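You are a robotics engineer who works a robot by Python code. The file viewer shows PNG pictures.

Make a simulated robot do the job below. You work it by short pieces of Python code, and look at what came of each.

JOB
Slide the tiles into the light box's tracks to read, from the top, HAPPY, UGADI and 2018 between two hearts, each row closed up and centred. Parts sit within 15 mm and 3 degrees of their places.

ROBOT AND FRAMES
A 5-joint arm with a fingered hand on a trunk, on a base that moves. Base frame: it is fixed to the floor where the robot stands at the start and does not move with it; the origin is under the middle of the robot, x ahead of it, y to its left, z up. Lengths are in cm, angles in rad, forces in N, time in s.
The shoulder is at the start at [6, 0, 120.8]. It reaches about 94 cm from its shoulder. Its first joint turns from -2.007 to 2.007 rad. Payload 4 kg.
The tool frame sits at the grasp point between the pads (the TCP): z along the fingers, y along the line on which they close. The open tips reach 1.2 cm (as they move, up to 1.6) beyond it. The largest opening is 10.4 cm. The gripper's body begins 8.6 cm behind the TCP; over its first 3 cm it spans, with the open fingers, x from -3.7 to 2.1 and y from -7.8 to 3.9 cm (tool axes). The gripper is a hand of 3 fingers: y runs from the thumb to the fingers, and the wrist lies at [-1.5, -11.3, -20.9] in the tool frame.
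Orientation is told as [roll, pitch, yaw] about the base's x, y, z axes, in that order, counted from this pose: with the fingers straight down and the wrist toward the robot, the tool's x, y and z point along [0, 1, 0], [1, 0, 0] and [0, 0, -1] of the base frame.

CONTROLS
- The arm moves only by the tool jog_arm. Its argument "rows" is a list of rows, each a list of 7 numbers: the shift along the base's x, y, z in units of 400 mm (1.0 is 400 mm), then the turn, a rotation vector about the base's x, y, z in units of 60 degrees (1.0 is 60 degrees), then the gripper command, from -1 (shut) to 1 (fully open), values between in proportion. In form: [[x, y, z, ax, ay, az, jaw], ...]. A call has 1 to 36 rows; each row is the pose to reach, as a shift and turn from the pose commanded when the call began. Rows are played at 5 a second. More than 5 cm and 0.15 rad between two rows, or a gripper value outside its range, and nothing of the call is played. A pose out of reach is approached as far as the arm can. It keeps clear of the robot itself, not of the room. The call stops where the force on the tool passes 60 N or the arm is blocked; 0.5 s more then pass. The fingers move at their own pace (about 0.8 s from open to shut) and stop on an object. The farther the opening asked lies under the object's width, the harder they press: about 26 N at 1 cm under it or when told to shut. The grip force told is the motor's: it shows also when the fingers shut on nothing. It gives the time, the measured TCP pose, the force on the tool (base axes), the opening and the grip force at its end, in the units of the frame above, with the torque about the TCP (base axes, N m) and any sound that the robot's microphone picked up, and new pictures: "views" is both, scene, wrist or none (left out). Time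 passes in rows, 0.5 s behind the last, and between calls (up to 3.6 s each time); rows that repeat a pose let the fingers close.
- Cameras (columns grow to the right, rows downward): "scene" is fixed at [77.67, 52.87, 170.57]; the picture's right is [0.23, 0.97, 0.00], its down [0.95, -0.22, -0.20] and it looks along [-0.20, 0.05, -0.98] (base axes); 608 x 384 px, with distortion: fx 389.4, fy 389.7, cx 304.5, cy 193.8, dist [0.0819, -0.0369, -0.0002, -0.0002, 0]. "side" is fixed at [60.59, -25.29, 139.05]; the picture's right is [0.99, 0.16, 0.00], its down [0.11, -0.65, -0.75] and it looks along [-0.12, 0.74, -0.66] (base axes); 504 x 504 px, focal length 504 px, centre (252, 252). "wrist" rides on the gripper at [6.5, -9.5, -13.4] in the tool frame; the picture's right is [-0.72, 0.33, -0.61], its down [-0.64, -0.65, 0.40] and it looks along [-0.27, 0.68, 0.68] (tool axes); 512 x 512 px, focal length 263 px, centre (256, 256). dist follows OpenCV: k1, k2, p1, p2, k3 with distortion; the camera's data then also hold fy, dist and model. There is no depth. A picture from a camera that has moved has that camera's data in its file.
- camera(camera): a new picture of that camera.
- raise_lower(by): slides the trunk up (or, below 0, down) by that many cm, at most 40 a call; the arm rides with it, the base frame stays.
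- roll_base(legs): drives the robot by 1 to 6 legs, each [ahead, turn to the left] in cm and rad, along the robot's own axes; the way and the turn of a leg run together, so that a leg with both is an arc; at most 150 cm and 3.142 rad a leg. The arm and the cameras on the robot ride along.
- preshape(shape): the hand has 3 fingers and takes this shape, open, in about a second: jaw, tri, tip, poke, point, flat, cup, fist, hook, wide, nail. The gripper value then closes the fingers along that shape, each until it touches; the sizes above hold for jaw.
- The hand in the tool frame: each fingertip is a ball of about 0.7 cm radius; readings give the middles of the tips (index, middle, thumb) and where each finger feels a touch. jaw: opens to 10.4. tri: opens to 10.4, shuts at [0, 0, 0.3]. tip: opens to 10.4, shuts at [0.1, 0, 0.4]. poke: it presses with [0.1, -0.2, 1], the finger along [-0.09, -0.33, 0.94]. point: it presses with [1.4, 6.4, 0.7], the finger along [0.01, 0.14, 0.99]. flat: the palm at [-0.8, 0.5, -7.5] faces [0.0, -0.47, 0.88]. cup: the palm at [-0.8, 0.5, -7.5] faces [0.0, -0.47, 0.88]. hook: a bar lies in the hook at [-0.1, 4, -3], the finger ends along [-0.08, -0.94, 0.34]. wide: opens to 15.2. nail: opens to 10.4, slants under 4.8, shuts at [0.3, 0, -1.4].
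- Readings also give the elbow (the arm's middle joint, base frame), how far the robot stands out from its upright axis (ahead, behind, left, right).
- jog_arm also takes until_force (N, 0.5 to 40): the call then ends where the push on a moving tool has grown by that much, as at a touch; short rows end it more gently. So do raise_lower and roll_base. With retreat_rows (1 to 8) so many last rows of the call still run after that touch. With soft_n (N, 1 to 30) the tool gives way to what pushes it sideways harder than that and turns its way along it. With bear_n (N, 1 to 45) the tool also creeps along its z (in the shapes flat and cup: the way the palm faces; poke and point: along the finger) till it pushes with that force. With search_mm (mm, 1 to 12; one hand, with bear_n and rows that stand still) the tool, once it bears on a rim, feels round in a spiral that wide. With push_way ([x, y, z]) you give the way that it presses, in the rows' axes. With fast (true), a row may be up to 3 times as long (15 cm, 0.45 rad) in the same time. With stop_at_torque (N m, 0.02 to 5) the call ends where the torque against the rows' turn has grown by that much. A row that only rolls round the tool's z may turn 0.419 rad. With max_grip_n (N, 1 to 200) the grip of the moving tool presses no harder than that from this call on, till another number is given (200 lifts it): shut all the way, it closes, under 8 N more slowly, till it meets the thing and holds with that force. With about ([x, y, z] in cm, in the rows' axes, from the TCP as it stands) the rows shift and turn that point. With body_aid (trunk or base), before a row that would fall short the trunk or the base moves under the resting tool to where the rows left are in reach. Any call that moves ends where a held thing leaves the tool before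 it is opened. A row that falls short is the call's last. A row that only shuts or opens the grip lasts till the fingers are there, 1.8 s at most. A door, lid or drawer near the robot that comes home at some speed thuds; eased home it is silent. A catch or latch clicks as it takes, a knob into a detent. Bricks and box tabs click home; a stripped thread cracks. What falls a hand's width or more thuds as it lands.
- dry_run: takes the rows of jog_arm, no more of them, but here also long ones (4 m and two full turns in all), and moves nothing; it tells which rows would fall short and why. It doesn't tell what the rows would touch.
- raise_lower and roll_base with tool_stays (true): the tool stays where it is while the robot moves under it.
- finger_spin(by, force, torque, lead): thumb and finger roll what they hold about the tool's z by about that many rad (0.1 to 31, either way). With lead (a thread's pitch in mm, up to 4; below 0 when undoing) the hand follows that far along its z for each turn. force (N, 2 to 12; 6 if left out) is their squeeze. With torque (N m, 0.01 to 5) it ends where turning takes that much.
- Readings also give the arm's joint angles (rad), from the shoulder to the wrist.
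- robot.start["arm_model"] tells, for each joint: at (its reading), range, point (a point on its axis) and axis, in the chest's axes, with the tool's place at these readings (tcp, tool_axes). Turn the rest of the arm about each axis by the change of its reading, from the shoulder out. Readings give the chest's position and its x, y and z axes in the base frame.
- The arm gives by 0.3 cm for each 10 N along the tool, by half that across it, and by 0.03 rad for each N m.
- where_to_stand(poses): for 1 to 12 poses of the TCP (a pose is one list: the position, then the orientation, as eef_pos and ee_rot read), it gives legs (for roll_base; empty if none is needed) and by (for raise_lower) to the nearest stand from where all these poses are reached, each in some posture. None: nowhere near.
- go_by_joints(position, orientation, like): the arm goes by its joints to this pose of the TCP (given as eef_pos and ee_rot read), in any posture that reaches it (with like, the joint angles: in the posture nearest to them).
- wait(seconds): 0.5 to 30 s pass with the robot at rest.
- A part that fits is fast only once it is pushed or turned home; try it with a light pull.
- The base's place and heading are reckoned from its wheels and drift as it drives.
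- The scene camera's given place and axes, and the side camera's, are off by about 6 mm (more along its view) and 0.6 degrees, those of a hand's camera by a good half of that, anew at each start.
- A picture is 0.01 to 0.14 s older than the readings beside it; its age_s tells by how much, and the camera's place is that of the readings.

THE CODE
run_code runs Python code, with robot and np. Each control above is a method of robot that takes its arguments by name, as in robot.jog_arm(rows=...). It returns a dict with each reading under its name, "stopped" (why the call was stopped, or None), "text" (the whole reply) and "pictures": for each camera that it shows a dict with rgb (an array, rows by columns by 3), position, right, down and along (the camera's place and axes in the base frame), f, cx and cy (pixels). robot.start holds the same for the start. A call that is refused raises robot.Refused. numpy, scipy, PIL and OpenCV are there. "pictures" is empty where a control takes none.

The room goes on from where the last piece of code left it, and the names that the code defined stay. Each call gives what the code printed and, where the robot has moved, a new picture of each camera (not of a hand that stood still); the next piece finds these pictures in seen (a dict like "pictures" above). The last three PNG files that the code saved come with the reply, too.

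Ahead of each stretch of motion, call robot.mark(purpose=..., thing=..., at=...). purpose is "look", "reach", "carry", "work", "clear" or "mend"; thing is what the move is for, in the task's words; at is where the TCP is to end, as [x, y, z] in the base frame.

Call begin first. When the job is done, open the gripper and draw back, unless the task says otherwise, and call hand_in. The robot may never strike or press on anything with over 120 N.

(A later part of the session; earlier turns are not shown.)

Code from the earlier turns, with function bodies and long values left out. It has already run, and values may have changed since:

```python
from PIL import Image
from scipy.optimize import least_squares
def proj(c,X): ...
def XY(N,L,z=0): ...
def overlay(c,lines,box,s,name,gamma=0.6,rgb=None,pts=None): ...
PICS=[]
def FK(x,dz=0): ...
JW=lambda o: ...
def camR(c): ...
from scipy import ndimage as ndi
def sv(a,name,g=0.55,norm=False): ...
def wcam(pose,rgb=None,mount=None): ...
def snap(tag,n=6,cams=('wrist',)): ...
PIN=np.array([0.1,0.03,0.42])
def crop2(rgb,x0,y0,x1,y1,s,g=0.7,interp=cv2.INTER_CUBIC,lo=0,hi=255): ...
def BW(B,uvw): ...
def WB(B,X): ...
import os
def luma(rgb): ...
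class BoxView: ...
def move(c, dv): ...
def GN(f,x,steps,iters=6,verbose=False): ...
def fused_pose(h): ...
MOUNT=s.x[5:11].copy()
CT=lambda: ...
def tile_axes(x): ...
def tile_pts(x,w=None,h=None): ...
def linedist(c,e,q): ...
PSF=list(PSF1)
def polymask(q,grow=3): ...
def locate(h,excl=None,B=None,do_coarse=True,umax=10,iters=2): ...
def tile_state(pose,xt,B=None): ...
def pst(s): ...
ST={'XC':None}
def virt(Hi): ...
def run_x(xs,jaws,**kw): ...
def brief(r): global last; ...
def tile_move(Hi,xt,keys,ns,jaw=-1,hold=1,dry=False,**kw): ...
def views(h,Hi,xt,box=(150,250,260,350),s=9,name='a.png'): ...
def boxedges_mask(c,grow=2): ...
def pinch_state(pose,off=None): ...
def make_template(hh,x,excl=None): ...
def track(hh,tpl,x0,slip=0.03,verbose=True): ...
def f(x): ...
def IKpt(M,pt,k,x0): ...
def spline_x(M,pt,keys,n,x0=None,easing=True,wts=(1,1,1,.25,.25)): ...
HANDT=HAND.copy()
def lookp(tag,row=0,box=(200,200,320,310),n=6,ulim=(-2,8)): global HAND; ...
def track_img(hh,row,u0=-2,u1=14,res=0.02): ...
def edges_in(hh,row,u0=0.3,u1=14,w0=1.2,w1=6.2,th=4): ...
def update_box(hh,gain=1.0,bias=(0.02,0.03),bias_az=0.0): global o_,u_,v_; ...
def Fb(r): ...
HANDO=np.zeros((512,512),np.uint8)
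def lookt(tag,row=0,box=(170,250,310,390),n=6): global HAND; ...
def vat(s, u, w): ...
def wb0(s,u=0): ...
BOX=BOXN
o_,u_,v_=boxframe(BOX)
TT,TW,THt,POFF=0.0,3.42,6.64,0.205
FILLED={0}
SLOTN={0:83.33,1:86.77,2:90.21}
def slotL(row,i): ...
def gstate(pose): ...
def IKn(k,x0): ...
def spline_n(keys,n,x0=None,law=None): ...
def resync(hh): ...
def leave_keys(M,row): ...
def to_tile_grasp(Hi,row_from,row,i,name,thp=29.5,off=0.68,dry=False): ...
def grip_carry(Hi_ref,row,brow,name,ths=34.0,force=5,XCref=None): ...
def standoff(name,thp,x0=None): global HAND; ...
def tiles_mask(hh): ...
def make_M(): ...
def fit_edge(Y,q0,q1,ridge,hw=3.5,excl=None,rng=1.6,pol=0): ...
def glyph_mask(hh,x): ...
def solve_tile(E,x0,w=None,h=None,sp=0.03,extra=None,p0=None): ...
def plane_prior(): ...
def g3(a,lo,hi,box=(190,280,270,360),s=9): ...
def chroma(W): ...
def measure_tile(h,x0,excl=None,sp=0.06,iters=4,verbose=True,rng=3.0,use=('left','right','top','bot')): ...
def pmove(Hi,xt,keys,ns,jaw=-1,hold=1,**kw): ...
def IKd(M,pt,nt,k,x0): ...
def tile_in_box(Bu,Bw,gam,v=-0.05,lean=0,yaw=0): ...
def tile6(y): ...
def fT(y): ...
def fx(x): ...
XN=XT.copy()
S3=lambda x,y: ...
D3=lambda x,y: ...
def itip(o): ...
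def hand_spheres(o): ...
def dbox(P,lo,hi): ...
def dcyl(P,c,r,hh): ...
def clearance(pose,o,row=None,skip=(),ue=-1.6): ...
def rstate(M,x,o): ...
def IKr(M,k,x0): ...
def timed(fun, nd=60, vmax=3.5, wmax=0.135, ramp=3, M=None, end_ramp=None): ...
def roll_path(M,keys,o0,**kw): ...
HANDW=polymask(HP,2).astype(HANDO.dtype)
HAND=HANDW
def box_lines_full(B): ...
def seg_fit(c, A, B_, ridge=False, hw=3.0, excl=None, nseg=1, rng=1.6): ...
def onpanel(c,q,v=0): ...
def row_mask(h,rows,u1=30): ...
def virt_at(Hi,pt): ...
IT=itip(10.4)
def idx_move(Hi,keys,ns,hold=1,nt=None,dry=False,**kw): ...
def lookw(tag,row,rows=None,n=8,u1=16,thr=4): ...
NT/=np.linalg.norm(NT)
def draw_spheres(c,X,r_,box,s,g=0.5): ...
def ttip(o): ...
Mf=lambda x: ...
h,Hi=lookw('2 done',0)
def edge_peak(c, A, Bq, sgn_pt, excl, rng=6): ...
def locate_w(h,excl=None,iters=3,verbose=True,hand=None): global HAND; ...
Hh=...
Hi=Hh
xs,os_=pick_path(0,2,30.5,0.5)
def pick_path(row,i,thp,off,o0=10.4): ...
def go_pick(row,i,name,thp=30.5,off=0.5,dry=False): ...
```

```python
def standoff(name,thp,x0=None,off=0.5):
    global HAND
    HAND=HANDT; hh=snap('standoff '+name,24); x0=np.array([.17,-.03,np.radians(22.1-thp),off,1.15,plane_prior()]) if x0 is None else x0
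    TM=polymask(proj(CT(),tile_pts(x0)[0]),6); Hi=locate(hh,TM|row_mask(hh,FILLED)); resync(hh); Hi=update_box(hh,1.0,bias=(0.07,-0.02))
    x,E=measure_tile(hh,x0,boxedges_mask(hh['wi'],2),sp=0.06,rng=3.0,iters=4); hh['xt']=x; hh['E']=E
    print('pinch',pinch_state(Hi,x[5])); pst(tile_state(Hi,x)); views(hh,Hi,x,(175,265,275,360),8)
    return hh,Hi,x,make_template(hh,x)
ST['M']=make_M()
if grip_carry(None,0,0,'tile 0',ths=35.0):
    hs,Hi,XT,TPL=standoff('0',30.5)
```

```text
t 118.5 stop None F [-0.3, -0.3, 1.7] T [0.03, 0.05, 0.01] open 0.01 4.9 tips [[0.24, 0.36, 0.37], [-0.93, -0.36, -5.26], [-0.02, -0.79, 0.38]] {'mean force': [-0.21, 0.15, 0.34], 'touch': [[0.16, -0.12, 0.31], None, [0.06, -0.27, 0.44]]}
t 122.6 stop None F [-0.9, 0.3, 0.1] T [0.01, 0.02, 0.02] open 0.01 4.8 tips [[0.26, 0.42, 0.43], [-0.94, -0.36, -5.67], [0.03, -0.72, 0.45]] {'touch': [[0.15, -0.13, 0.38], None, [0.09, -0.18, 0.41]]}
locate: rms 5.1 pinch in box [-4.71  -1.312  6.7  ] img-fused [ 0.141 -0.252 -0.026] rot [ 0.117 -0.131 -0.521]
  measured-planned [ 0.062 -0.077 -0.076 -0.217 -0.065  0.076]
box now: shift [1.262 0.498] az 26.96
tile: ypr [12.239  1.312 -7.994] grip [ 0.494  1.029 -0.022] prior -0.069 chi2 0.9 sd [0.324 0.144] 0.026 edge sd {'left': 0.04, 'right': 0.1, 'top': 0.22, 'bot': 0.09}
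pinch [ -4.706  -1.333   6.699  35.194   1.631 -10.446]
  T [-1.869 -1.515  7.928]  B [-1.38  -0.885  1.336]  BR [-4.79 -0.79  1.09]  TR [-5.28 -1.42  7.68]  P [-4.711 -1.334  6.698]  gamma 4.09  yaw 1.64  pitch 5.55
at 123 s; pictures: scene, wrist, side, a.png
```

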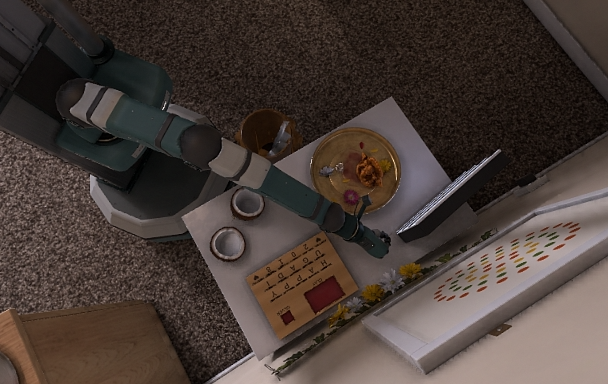

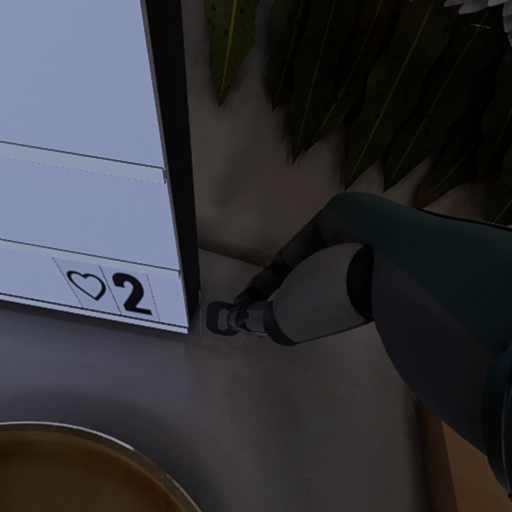

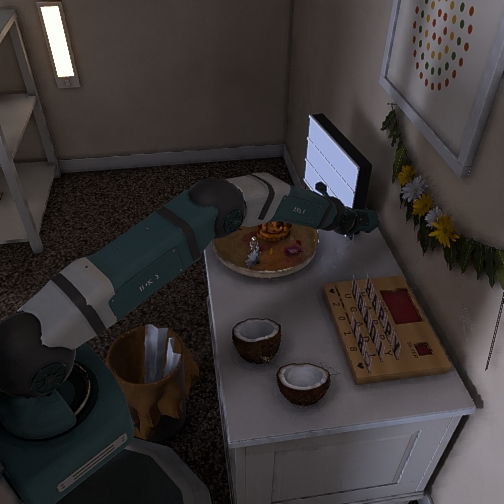

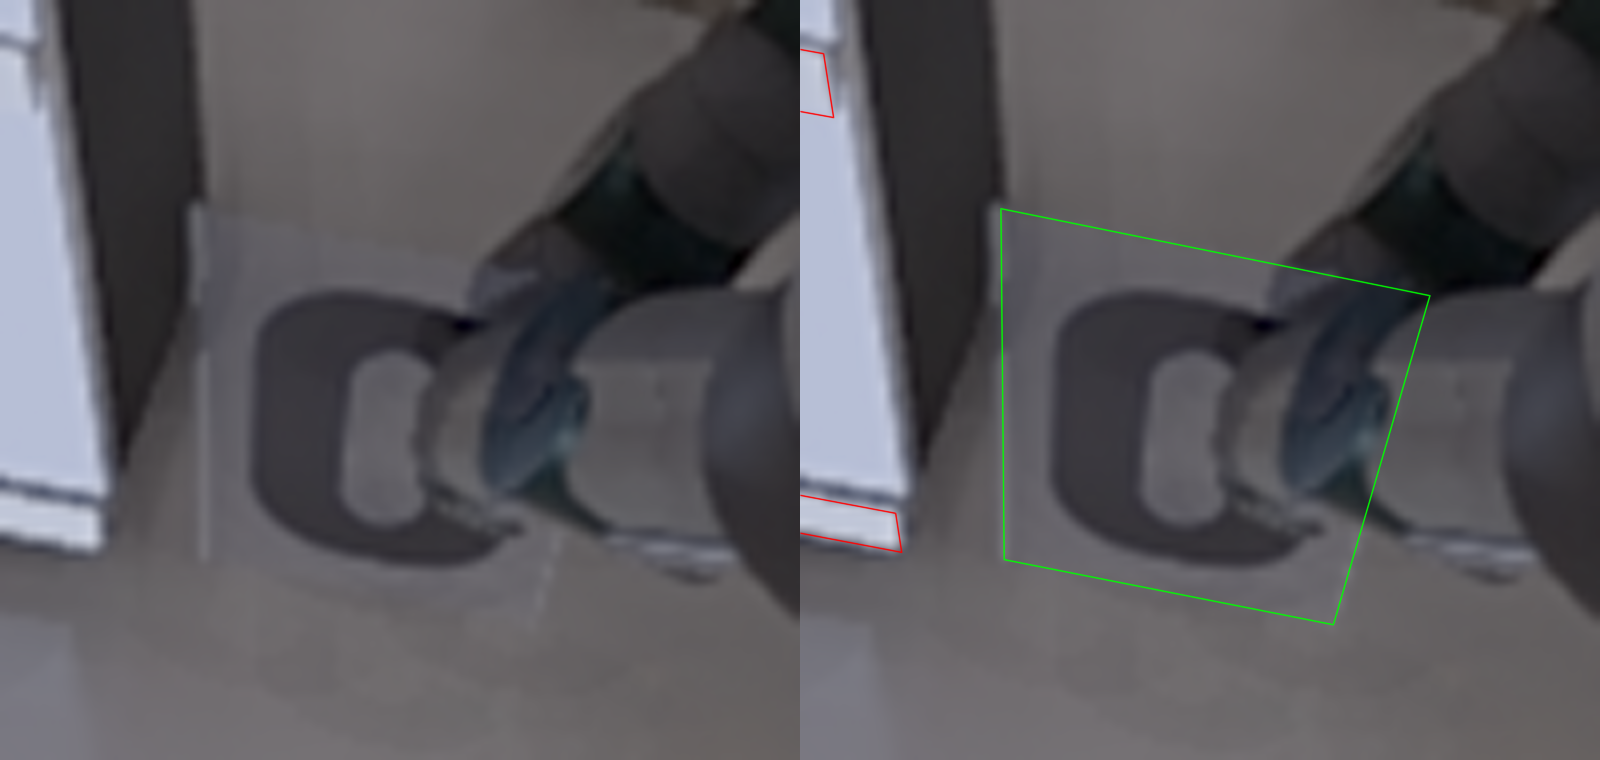

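```python
FLOOR=0.63
def lk(tag,row,x0,box=(150,262,260,352)):
    global h,Hi,XT,HAND
    HAND=HANDT; hh=snap(tag,8); TM=polymask(proj(CT(),tile_pts(x0)[0]),3)|row_mask(hh,FILLED|{row})
    Hi=locate(hh,TM); XT=track(hh,TPL,x0); hh['xt']=XT; h=hh; s=tile_state(Hi,XT); z=np.array([0,0,7.16*row])
    sh=lambda s:pst({k:(v-z if np.ndim(v) else v) for k,v in s.items() if k not in('BR','TR')})
    sh(s); print('  natural:'); sh(tile_state(Hi,XN)); print('  wb0 %.3f'%(wb0(s)-z[2]),'F',Fb(last),'hand',pinch_state(Hi)[3:]); views(hh,Hi,XT,box,8); return s
def ins_seat(row,name,gam=5.3,vpress=0.03,dw=0.0):
    global XN
    XN=XT.copy(); z=7.16*row+FLOOR
    tile_move(Hi,XN,[(-0.5,-0.36,z+0.5,-0.38,gam),(0.2,-0.25,z+0.43,-0.25,gam),(0.3,vpress,z+0.4,vpress,gam),(0.33,vpress,z+0.03+dw,vpress,gam)],[3,2,2,2])
    return lk(name+' seated',row,XN)
s=ins_seat(0,'0')
```

```text
t 124.8 stop None F [0.0, -0.1, -0.4] T [-0.01, -0.01, 0.0] open 0.01 4.7 tips [[0.26, 0.42, 0.43], [-0.94, -0.36, -5.67], [0.03, -0.72, 0.45]] {'touch': [[0.05, -0.06, 0.43], None, [0.08, -0.19, 0.38]]}
planned:
  T [-0.284  0.03   7.272]  B [0.33 0.03 0.66]  BR [-3.07 -0.06  0.34]  TR [-3.69 -0.06  6.96]  P [-3.101 -0.048  5.976]  gamma 5.3  yaw -1.53  pitch -0.14
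locate: rms 6.3 pinch in box [-3.124 -0.032  6.103] img-fused [ 0.018 -0.025  0.072] rot [ 0.204 -0.131 -0.247]
track: ypr [13.373  0.99  -7.741] grip [ 0.496  1.041 -0.023] n 125 / 143 rms px 0.15 [('left', 1, [0.4, 0.7]), ('left', 5, [-0.3, -0.0]), ('right', 0, [-0.0, 0.1]), ('top', 0, [0.1, -0.1]), ('top', 5, [-0.3, -0.1]), ('bot', 0, [-0.7, -3.3])]
  T [-0.313 -0.041  7.42 ]  B [ 0.326 -0.019  0.811]  P [-3.124 -0.055  6.102]  gamma 5.53  yaw -0.34  pitch 0.16
  natural:
  T [-0.305  0.017  7.395]  B [0.302 0.057 0.783]  P [-3.123 -0.054  6.102]  gamma 5.25  yaw -1.51  pitch 0.21
  wb0 0.780 F [-0.089 -0.045 -0.4  ] hand [ 35.238  -3.83  -13.171]
at 125 s; pictures: scene, wrist, side, a.png
```

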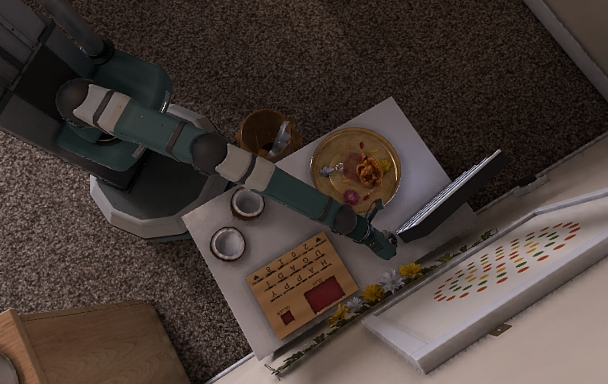

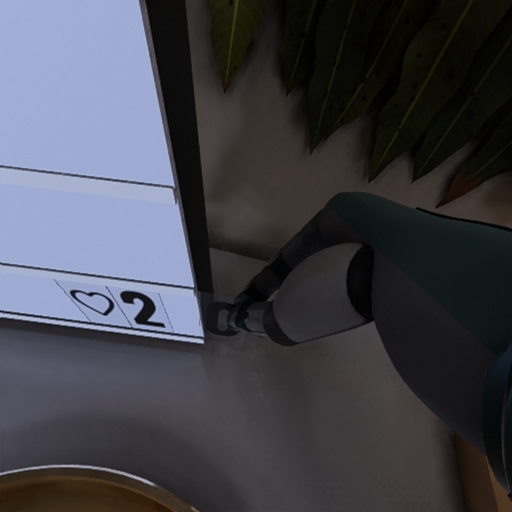

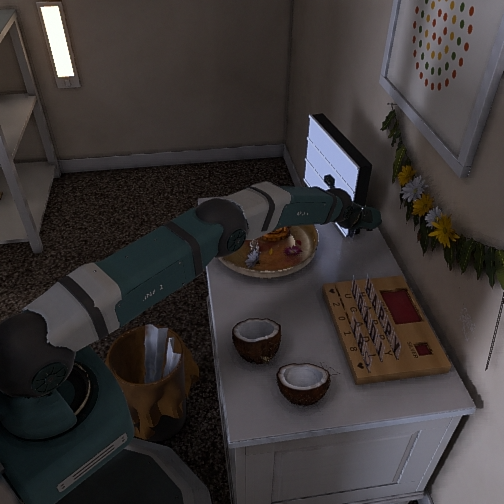

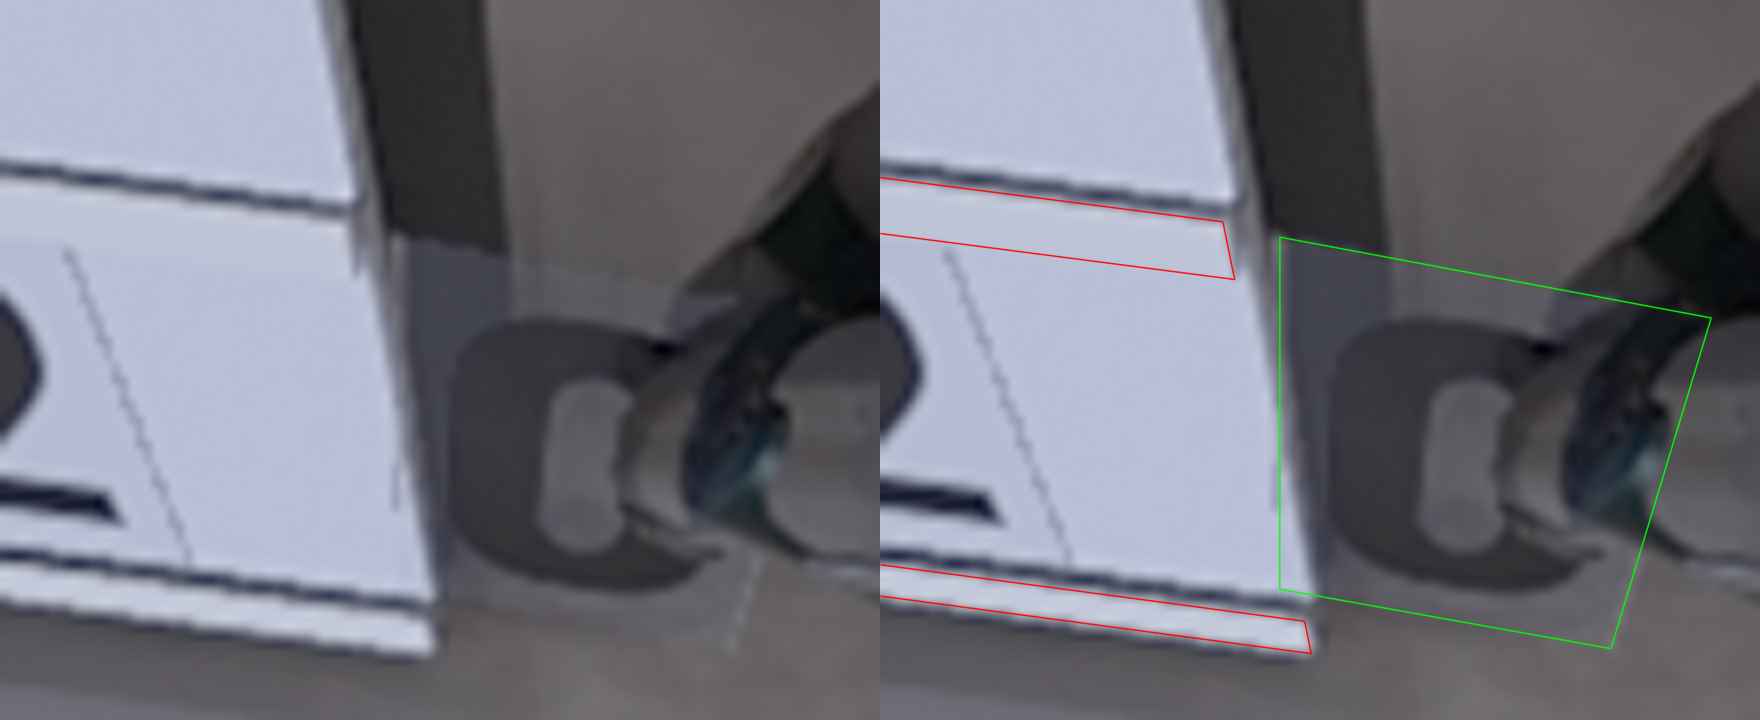

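```python
def ins_top(row,name,s,du=0.75,wt=0.62):
    z=7.16*row; P=s['P']; dw=wt-(wb0(s)-z); tg=np.tan(np.radians(s['gamma']))
    keys=[(P[0]+0.08,None,P[2]+dw+0.008,None,None),(P[0]+du,None,P[2]+dw+du*tg*0.6,None,None)]
    pmove(Hi,XN,keys,[1 if dw>-0.08 else 2,3])
    return lk(name+' top in',row,XT)
s=ins_top(0,'0',s)
```

```text
t 126.1 stop None F [1.1, 0.0, 0.2] T [-0.02, 0.01, 0.0] open 0.01 4.5 tips [[0.26, 0.42, 0.43], [-0.94, -0.36, -5.67], [0.03, -0.72, 0.45]] {'touch': [[0.1, -0.07, 0.37], None, [0.05, -0.15, 0.39]]}
planned P: [ -2.374  -0.054   5.986  35.238  -3.83  -12.718]
locate: rms 6.6 pinch in box [-2.372 -0.06   6.068] img-fused [-0.002 -0.111  0.082] rot [ 0.176 -0.202 -0.2  ]
track: ypr [11.216  1.814 -7.832] grip [ 0.521  0.99  -0.023] n 85 / 143 rms px 0.26 [('left', 1, [0.3, 0.4]), ('right', 0, [0.1, 0.0]), ('top', 0, [0.1, -0.1]), ('top', 5, [0.3, 0.1]), ('bot', 0, [-0.7, -4.7])]
  T [0.422 0.024 7.323]  B [1.039 0.065 0.712]  P [-2.371 -0.083  6.068]  gamma 5.34  yaw -2.24  pitch 0.14
  natural:
  T [ 0.449 -0.023  7.359]  B [ 1.052 -0.024  0.746]  P [-2.371 -0.082  6.068]  gamma 5.21  yaw -1.16  pitch -0.11
  wb0 0.615 F [-0.499  0.98   0.2  ] hand [ 35.131  -4.136 -12.794]
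at 126 s; pictures: scene, wrist, side, a.png
```

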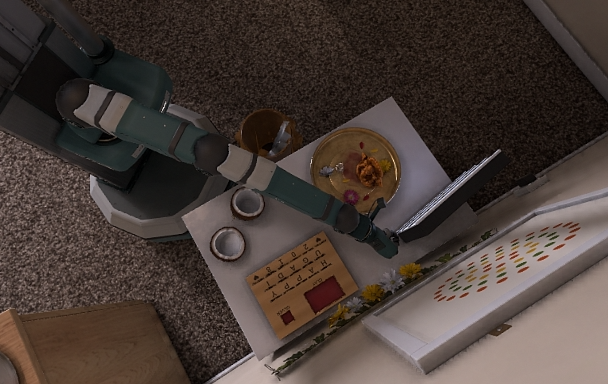

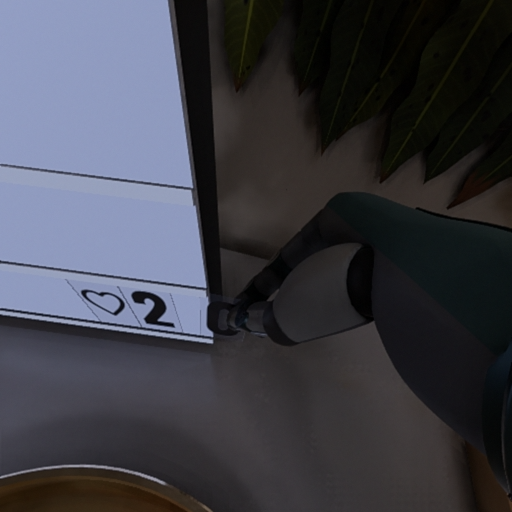

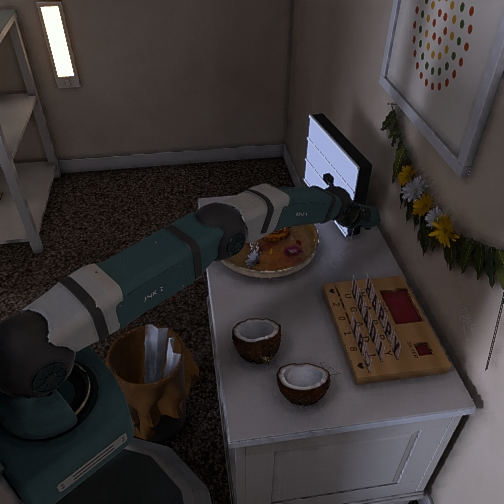

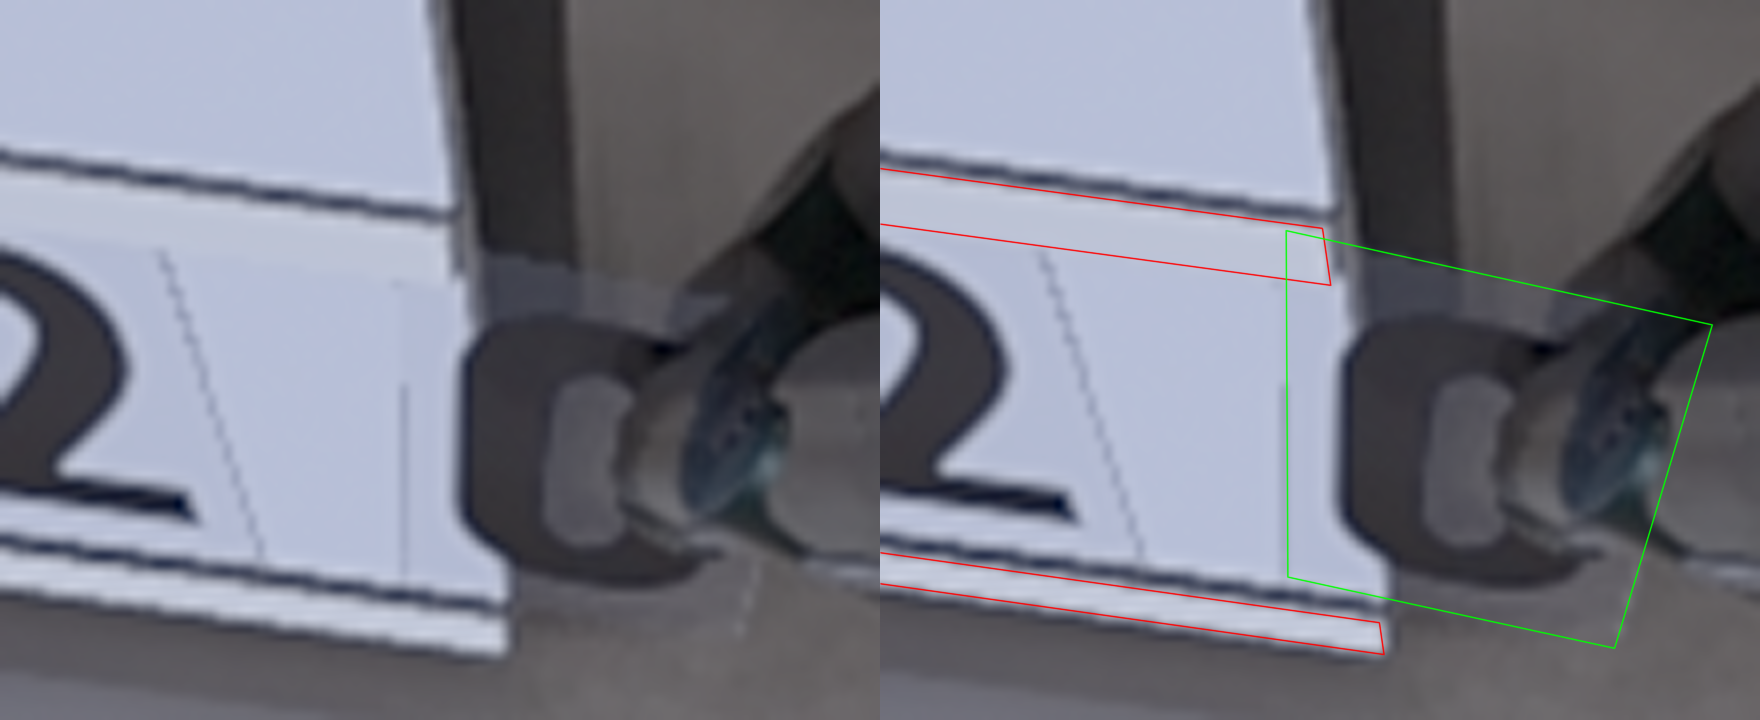

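```python
def ins_deep(row,name,pu=-0.98,gam=1.8,force=1.5):
    global h,Hi,HAND
    z=7.16*row; sn=tile_state(Hi,XN); P=sn['P']; th=pinch_state(Hi)[3]; dg=gam-sn['gamma']
    def pw(u,g): g=np.radians(g); return z+FLOOR+0.05+(THt-XN[4])/np.cos(g)+u*np.tan(g)
    um=(P[0]+pu)/2
    pmove(Hi,XN,[(um,-0.1,pw(um,sn['gamma']+dg*.5),th+dg*.5,None),(pu,-0.11,pw(pu,gam),th+dg,None)],[3,3],hold=0,max_grip_n=force)
    HAND=HANDT; hh=snap(name+' deep',6); Hi=locate(hh,polymask(proj(CT(),tile_pts(XT)[0]),4)|row_mask(hh,FILLED|{row})); h=hh
    print('P',pinch_state(Hi,XN[5])-[0,0,z,0,0,0]); return track_img(hh,row,-2,10)
def release(row,name,im0=None):
    global h,Hi,HAND
    robot.mark(purpose='clear',thing=name,at=[float(v) for v in FK(ST['XC'])[0]])
    run_x([ST['XC']],JW(0.8))
    HAND=HANDO; h=snap(name+' released',8); Hi=locate(h,row_mask(h,FILLED|{row})|polymask(proj(CT(),tile_pts(XT)[0]),5)); print(pinch_state(Hi,0))
    im=track_img(h,row,-2,10); sv(np.hstack([im0,im]) if im0 is not None else im,'b.png')
im0=ins_deep(0,'0'); sv(im0,'b.png')
```

```text
Traceback (most recent call last):
  File "code125", line 16, in <module>
    im0=ins_deep(0,'0'); sv(im0,'b.png')
  File "code125", line 7, in ins_deep
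    pmove(Hi,XN,[(um,-0.1,pw(um,sn['gamma']+dg*.5),th+dg*.5,None),(pu,-0.11,pw(pu,gam),th+dg,None)],[3,3],hold=0,max_grip_n=force)
    ~~~~~^^^^^^^^^^^^^^^^^^^^^^^^^^^^^^^^^^^^^^^^^^^^^^^^^^^^^^^^^^^^^^^^^^^^^^^^^^^^^^^^^^^^^^^^^^^^^^^^^^^^^^^^^^^^^^^^^^^^^^^^^
  File "code81", line 6, in pmove
    for u in np.arange(1,n+1)/n: x=IKpt(M,pt,k0+(k1-k0)*u,x); xs.append(x)
                                   ~~~~^^^^^^^^^^^^^^^^^^^^^
  File "code51", line 13, in IKpt
    s=least_squares(lambda x:(pt_state(M(x),pt)[:5]-k)*[1,1,1,.2,.2],x0,bounds=([-1.95,-0.31,0.3,-2.02,-3],[1.95,2.7,2.56,2.02,3])); assert np.linalg.norm(s.fun)<0.01,(k,s.fun); return s.x
                                                                                                                                            ^^^^^^^^^^^^^^^^^^^^^^^^^^
AssertionError: (array([-0.98 , -0.11 ,  6.263, 31.72 , -4.136]), array([-0.017, -0.029,  0.004,  0.037,  0.031]))
at 126 s; pictures: none, as the robot has not moved
```

```python
def ins_deep(row,name,pu=-0.98,gam=2.2,force=1.5,j3min=0.45):
    global h,Hi,HAND
    z=7.16*row; sn=tile_state(Hi,XN); P=sn['P']; th,pit=pinch_state(Hi)[3:5]; dg=gam-sn['gamma']; M=virt(Hi); pt=PIN+XN[5]*tile_axes(XN)[2]
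    def pw(u,g): g=np.radians(g); return z+FLOOR+0.05+(THt-XN[4])/np.cos(g)+u*np.tan(g)
    for p1 in pit+np.arange(0,6,0.25):
        try:
            if IKpt(M,pt,np.array([pu,-0.11,pw(pu,gam),th+dg,p1]),ST['XC'])[2]>j3min: break
        except AssertionError: pass
    print('pitch',pit,'->',p1); um=(P[0]+pu)/2
    pmove(Hi,XN,[(um,-0.1,pw(um,sn['gamma']+dg*.5),th+dg*.5,(pit+p1)/2),(pu,-0.11,pw(pu,gam),th+dg,p1)],[3,3],hold=0,max_grip_n=force)
    HAND=HANDT; hh=snap(name+' deep',6); Hi=locate(hh,polymask(proj(CT(),tile_pts(XT)[0]),4)|row_mask(hh,FILLED|{row})); h=hh
    print('P',pinch_state(Hi,XN[5])-[0,0,z,0,0,0]); return track_img(hh,row,-2,10)
im0=ins_deep(0,'0'); sv(im0,'b.png')
```

```text
pitch -4.135806687897153 -> -1.6358066878971531
t 127.8 stop None F [-0.4, -0.4, 0.2] T [0.02, -0.01, -0.04] open 0.01 1.0 tips [[0.03, 0.56, 0.47], [-0.92, -0.4, -5.1], [0.03, -0.72, 0.45]] {'touch': [[0.1, 0.0, 0.36], None, [0.1, -0.14, 0.4]]}
planned P: [-0.98  -0.11   6.257 32.12  -1.636 -8.257]
locate: rms 6.7 pinch in box [-0.974 -0.093  6.218] img-fused [ 0.083 -0.058  0.018] rot [ 0.021 -0.263 -0.23 ]
P [-0.971 -0.114  6.219 31.972 -1.457 -8.254]
at 128 s; pictures: scene, wrist, side, b.png
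```

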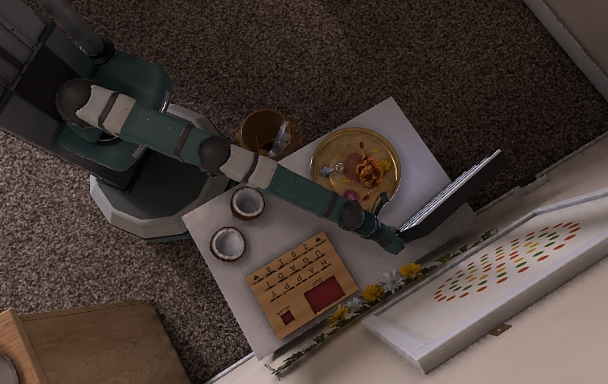

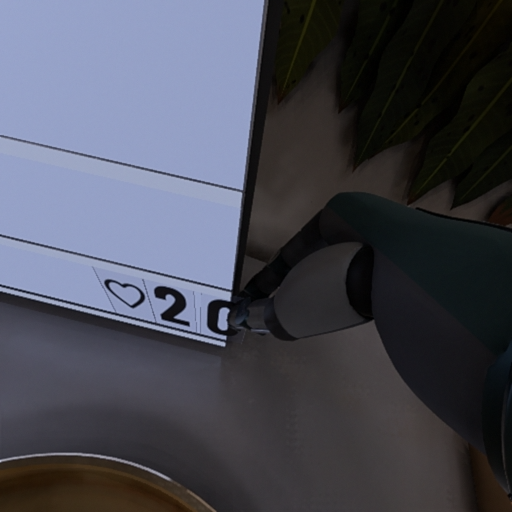

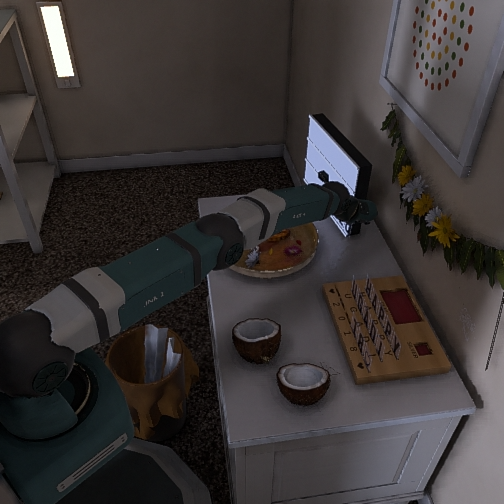

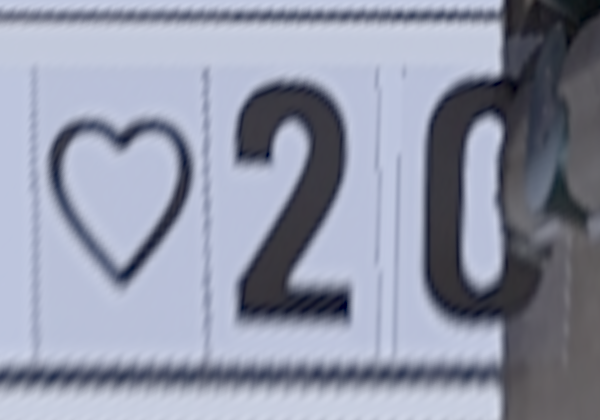

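```python
release(0,'tile 0',im0)
```

```text
t 129.1 stop None F [0.8, 0.6, 0.3] T [-0.02, 0.01, -0.02] open 0.9 0.0 tips [[0.12, 1.18, 0.44], [-0.9, -0.38, -4.71], [-0.02, -1.16, 0.3]] {'mean force': [0.04, 0.0, 0.09]}
locate: rms 6.5 pinch in box [-0.967 -0.069  6.185] img-fused [ 0.085 -0.039  0.038] rot [ 0.08  -0.225 -0.224]
[-0.967 -0.069  6.185 31.996 -1.493 -8.273]
at 129 s; pictures: scene, wrist, side, b.png
```

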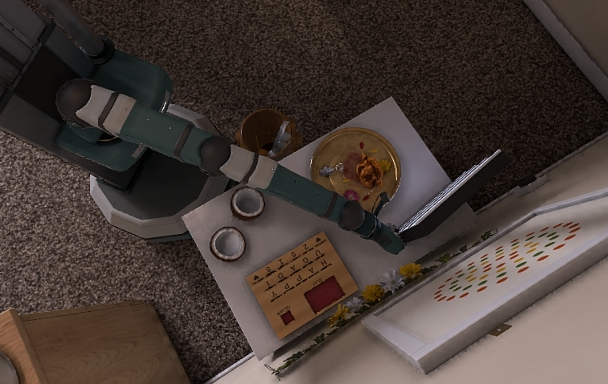

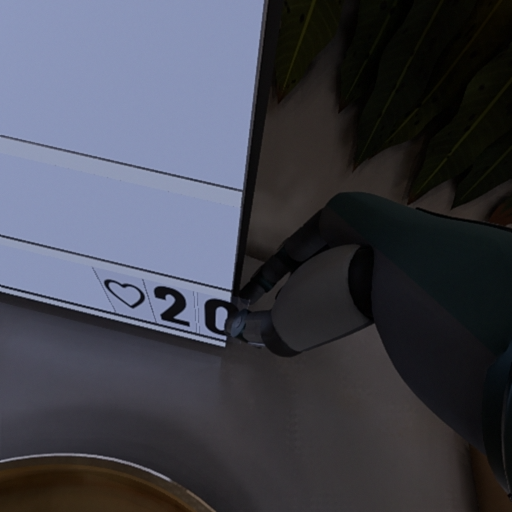

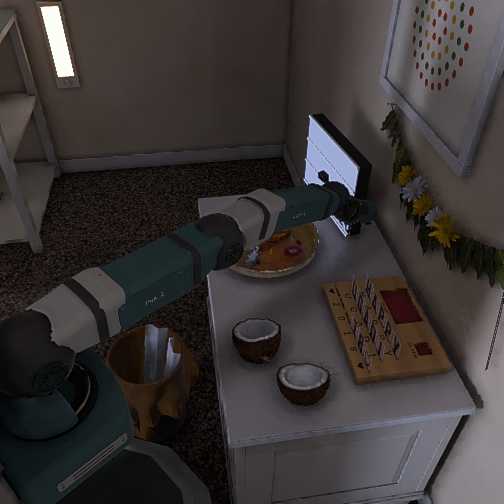

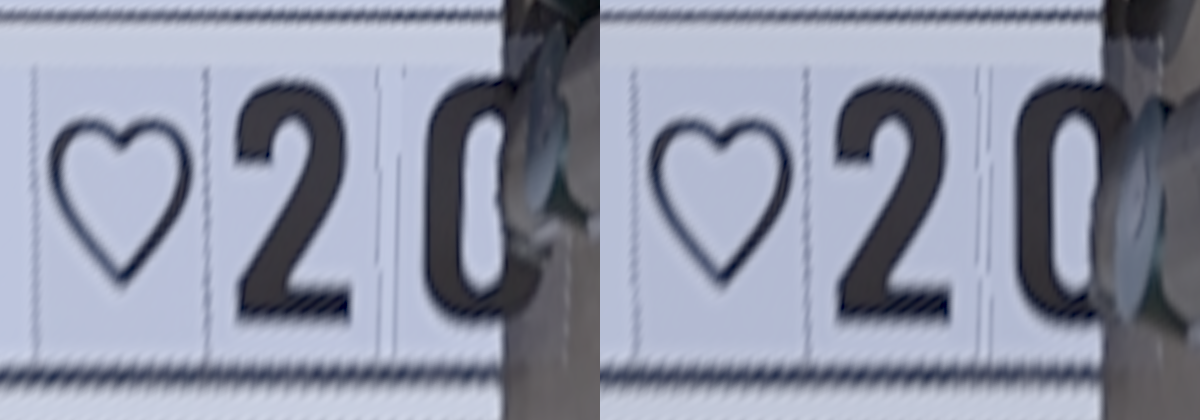

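```python
def to_index(row,name,u0=0.55,v0=-1.2,dry=False):
    M=virt(Hi); z=7.16*row; k0=rstate(M,ST['XC'],0.8)
    xd,e=IKd(M,IT,NT,np.array([u0,v0,4.4+z]),np.array([0,1.3,0.8,0.2,-1.4])); kd=rstate(M,xd,10.4); assert e<0.01
    J=lambda f:k0[4]+(kd[4]-k0[4])*f; F_=lambda f:k0[3]+(kd[3]-k0[3])*f
    keys=[(k0[0]-1.1,k0[1]+0.25,k0[2]+0.8,k0[3],J(0.02),2.2),(-3.2,0.2,z+7.8,F_(.1),J(.17),4.0),(-2.7,-1.9,z+7.6,F_(.4),J(.48),7.0),(-0.8,-2.1,z+5.7,F_(.8),J(.8),10),kd]
    xs,os_=roll_path(M,keys,0.8,ramp=2,end_ramp=4)
    cl=[clearance(M(x),o_r,row,ue=-1.4)[0] for x,o_r in zip(xs,os_)]; print(len(xs),'rows',cl)
    if dry: return
    robot.mark(purpose='reach',thing=name,at=[float(v) for v in FK(xs[-1])[0]])
    run_x(xs,[JW(o_r) for o_r in os_])
to_index(0,'tile 0',dry=True)
```

```text
22 rows [(0.36, 'tile', 'itip'), (0.83, 'tile', 'itip'), (1.0, 'tile', 'itip'), (1.1, 'tile', 'itip'), (1.08, 'tile', 'itip'), (1.05, 'tile', 'itip'), (1.09, 'tile', 'itip'), (1.2, 'tile', 'itip'), (1.32, 'tile', 'itip'), (1.36, 'tile', 'itip'), (1.3, 'tile', 'itip'), (1.21, 'tile', 'itip'), (1.13, 'tile', 'itip'), (1.08, 'tile', 'itip'), (1.09, 'tile', 'itip'), (1.1, 'tile', 'itip'), (1.04, 'tile', 'itip'), (0.84, 'tile', 'itip'), (0.59, 'tile', 'itip'), (0.43, 'tile', 'itip'), (0.36, 'tile', 'itip'), (0.35, 'panel', 'itip')]
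at 129 s; pictures: none, as the robot has not moved
```

```python
timed.__defaults__=(60,3.5,0.145,3,None,None)
to_index(0,'tile 0')
def lookw(tag,row,n=8,u1=24,thr=9):
    global h,Hi
    h=snap(tag,n); Hi=locate_w(h,row_mask(h,sorted(FILLED|{row})))
    sv(track_img(h,row,-2,u1),'b.png'); print('edges',[(float(a),b) for a,b in edges_in(h,row,0.3,u1,0.62,1.15,thr)],'F',Fb(last),'touch',last.get('touch')); return h,Hi
lookw('0 near',0)
```

```text
20 rows [(0.38, 'tile', 'itip'), (0.85, 'tile', 'itip'), (1.03, 'tile', 'itip'), (1.1, 'tile', 'itip'), (1.06, 'tile', 'itip'), (1.06, 'tile', 'itip'), (1.16, 'tile', 'itip'), (1.3, 'tile', 'itip'), (1.37, 'tile', 'itip'), (1.3, 'tile', 'itip'), (1.2, 'tile', 'itip'), (1.11, 'tile', 'itip'), (1.08, 'tile', 'itip'), (1.1, 'tile', 'itip'), (1.08, 'tile', 'itip'), (0.9, 'tile', 'itip'), (0.63, 'tile', 'itip'), (0.44, 'tile', 'itip'), (0.37, 'tile', 'itip'), (0.35, 'panel', 'itip')]
t 133.3 stop None F [-0.7, 0.3, -0.7] T [0.02, 0.01, -0.02] open 10.19 0.1 tips [[-0.01, 5.78, 0.16], [-0.9, -0.38, -4.71], [0.01, -6.02, 0.27]] {}
locate_w: tip [ 0.606 -1.282  4.371] img-fused [-0.023 -0.079  0.034] rot [ 0.024 -0.178 -0.753] ends [(0, -1.7), (0, -0.0), (30, -0.0), (30, -0.1), (30, -0.1), (30, 0.0), (30, 0.1), (30, 0.1)]
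edges [(2.17, 12.6), (5.87, 31.7), (9.29, 14.4)] F [ 0.585 -0.488 -0.7  ] touch None
at 133 s; pictures: scene, wrist, side, b.png
```

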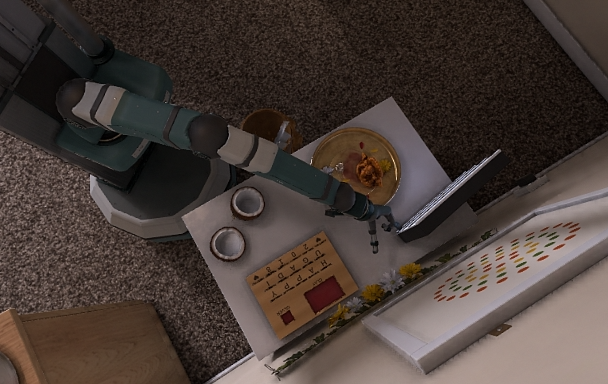

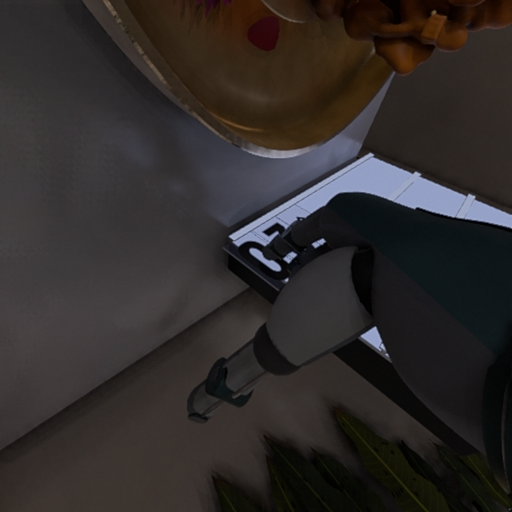

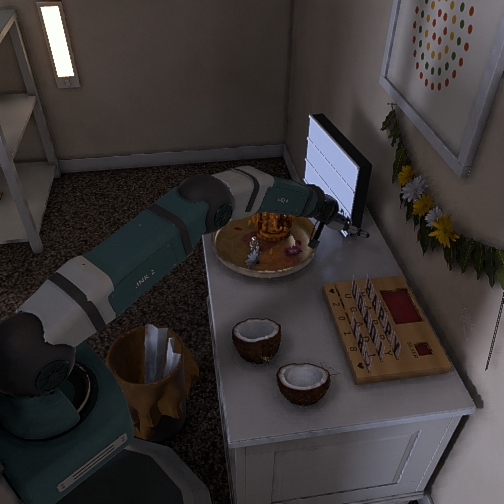

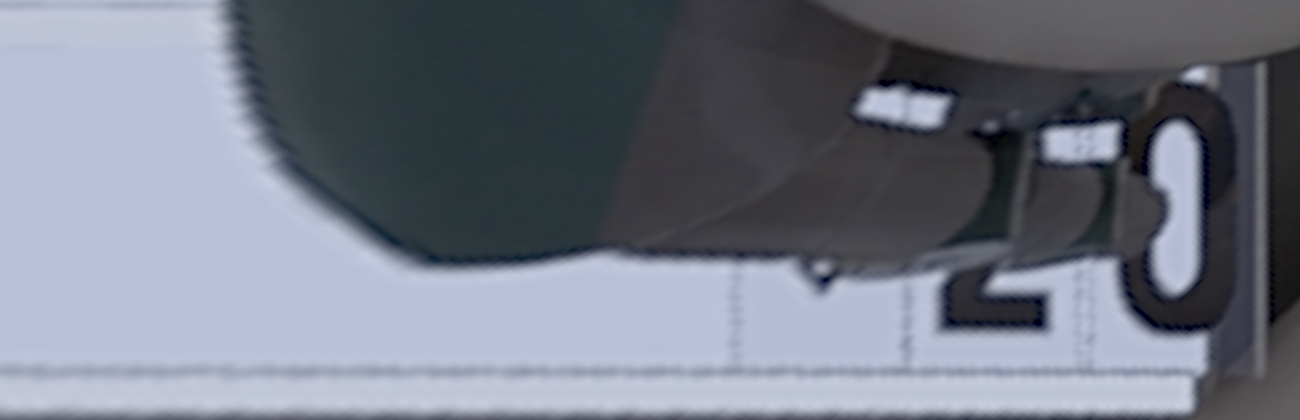

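```python
robot.mark(purpose='work',thing='tile 0',at=[float(v) for v in FK(ST['XC'])[0]+4*u_])
r=idx_move(Hi,[(0.6,-0.84,4.35),(0.75,-0.83,4.35),(1.9,-0.83,4.35)],[2,1,3],hold=0)
lookw('0 push',0)
```

```text
end [-0.081  1.298  0.81   0.157 -1.553] [(0.68, 'lips', 'mPIP'), (0.9, 'panel', 'mPIP'), (2.66, 'ganesha', 'body')]
t 134.9 stop None F [0.5, -0.5, -0.5] T [0.02, 0.03, 0.0] open 9.96 0.0 tips [[0.0, 5.77, 0.4], [-0.9, -0.38, -4.71], [-0.02, -5.9, 0.27]] {'touch': [[-0.36, 5.7, 0.8], None, None]}
locate_w: tip [ 1.976 -0.859  4.214] img-fused [ 0.13  -0.14  -0.168] rot [ 0.123 -0.165 -0.83 ] ends [(0, -0.2), (0, -0.2), (0, 0.0), (30, -0.2), (30, -0.0), (30, -0.1), (30, -0.1), (30, 0.0), (30, 0.0)]
edges [(3.15, 27.3), (6.59, 30.0), (9.99, 18.3)] F [-0.672  0.219 -0.5  ] touch [[-0.36, 5.7, 0.8], None, None]
at 135 s; pictures: scene, wrist, side, b.png
```

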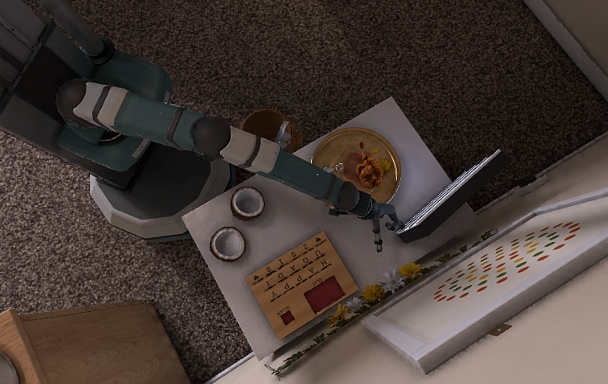

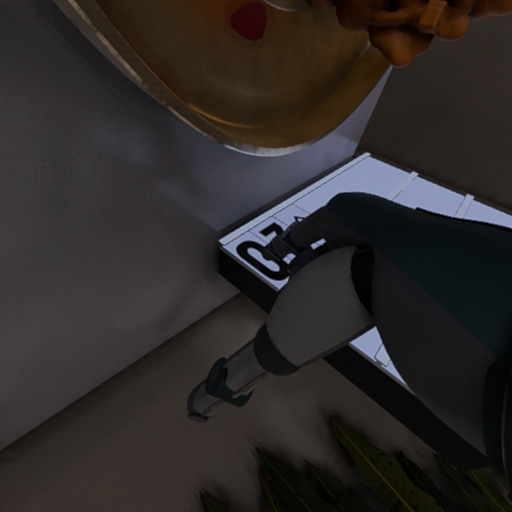

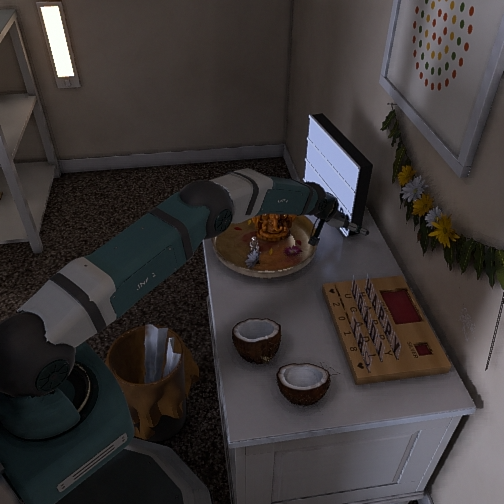

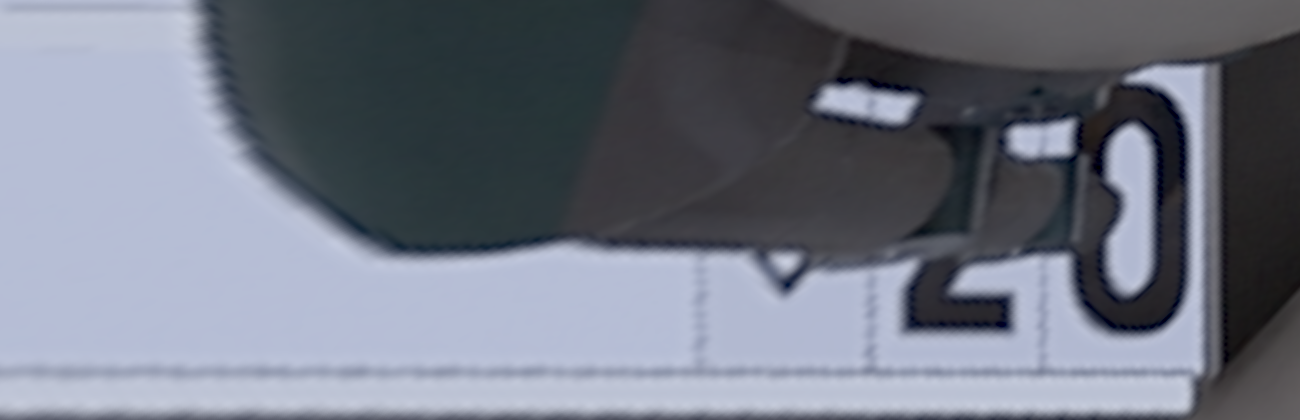

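```python
r=idx_move(Hi,[(4.95,-0.86,4.22)],[6],hold=0)
lookw('0 done',0)
```

```text
end [-0.109  1.374  0.671  0.199 -1.509] [(0.7, 'lips', 'mPIP'), (0.93, 'panel', 'mPIP'), (1.5, 'ganesha', 'body')]
t 136.5 stop None F [-0.5, -0.5, 0.0] T [0.01, 0.0, -0.01] open 9.64 0.0 tips [[-0.05, 5.79, 0.27], [-0.9, -0.38, -4.71], [0.04, -5.96, 0.2]] {}
locate_w: tip [ 4.951 -0.958  4.285] img-fused [ 0.092 -0.175 -0.043] rot [ 0.107 -0.22  -1.097] ends [(0, -0.0), (0, -0.2), (0, -0.1), (0, -0.1), (0, -0.1), (30, 0.0), (30, -0.1), (30, -0.0), (30, -0.0), (30, 0.1)]
edges [(1.51, 19.5), (4.95, 36.8), (7.83, 9.8), (8.41, 28.6), (11.83, 19.0)] F [-0.219 -0.672  0.   ] touch None
at 137 s; pictures: scene, wrist, side, b.png
```

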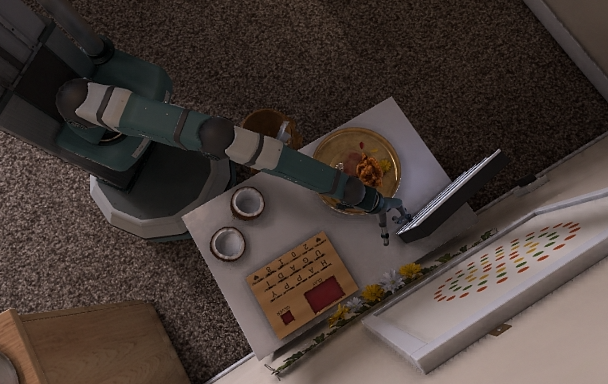

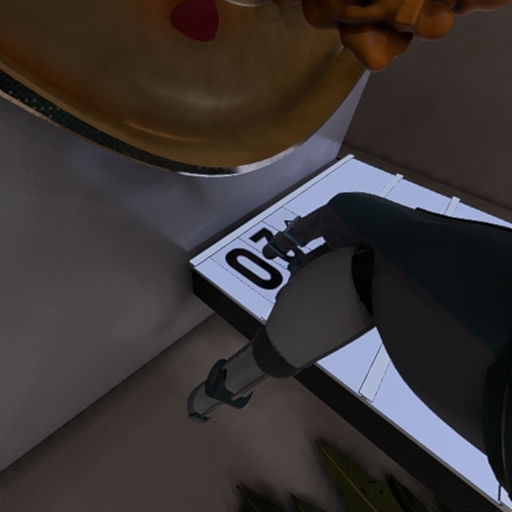

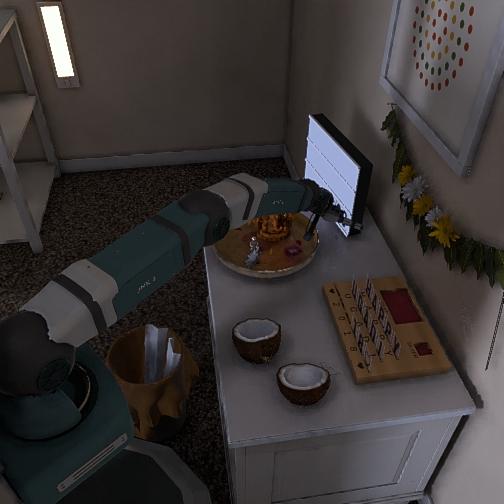

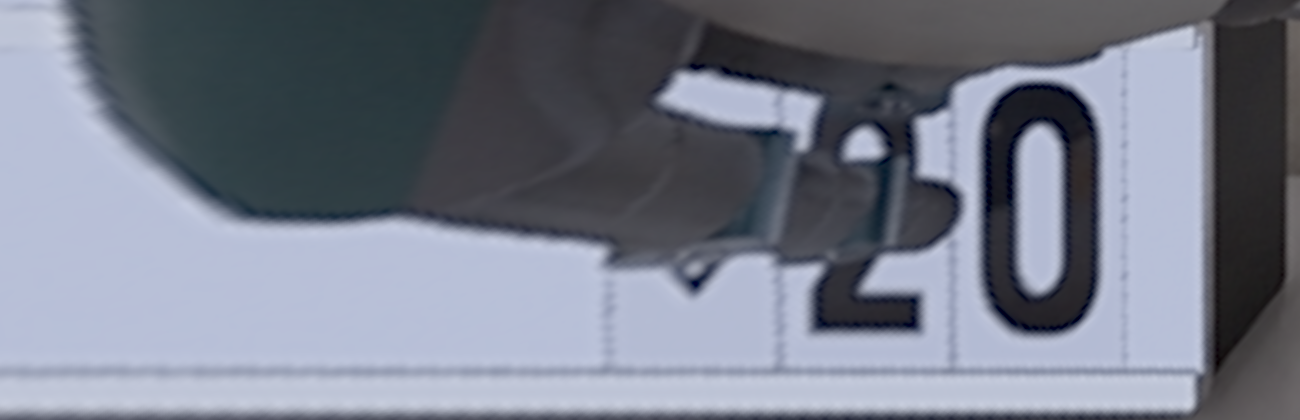

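```python
r=idx_move(Hi,[(4.4,-1.0,4.3),(4.45,-0.86,4.3),(5.75,-0.81,4.3)],[1,1,3],hold=0)
lookw('0 done b',0)
```

```text
end [-0.115  1.408  0.606  0.225 -1.498] [(0.67, 'lips', 'mPIP'), (0.9, 'panel', 'mPIP'), (1.31, 'ganesha', 'body')]
t 140.6 stop None F [0.1, -0.6, -0.6] T [0.0, -0.01, 0.04] open 9.64 0.0 tips [[0.19, 5.8, 0.12], [-0.9, -0.38, -4.71], [0.04, -5.96, 0.2]] {'touch': [[-0.45, 6.08, 0.72], None, None]}
locate_w: tip [ 5.797 -0.853  4.283] img-fused [ 0.107 -0.173 -0.056] rot [ 0.077 -0.252 -1.211] ends [(0, -0.1), (0, -0.2), (0, -0.2), (0, -0.2), (0, -0.1), (30, -0.0), (30, -0.0), (30, -0.0), (30, 0.0), (30, 0.0)]
edges [(1.55, 20.2), (4.91, 13.1), (5.25, 14.1), (8.65, 30.5), (12.09, 20.5)] F [-0.58  -0.183 -0.6  ] touch [[-0.45, 6.08, 0.72], None, None]
at 141 s; pictures: scene, wrist, side, b.png
```

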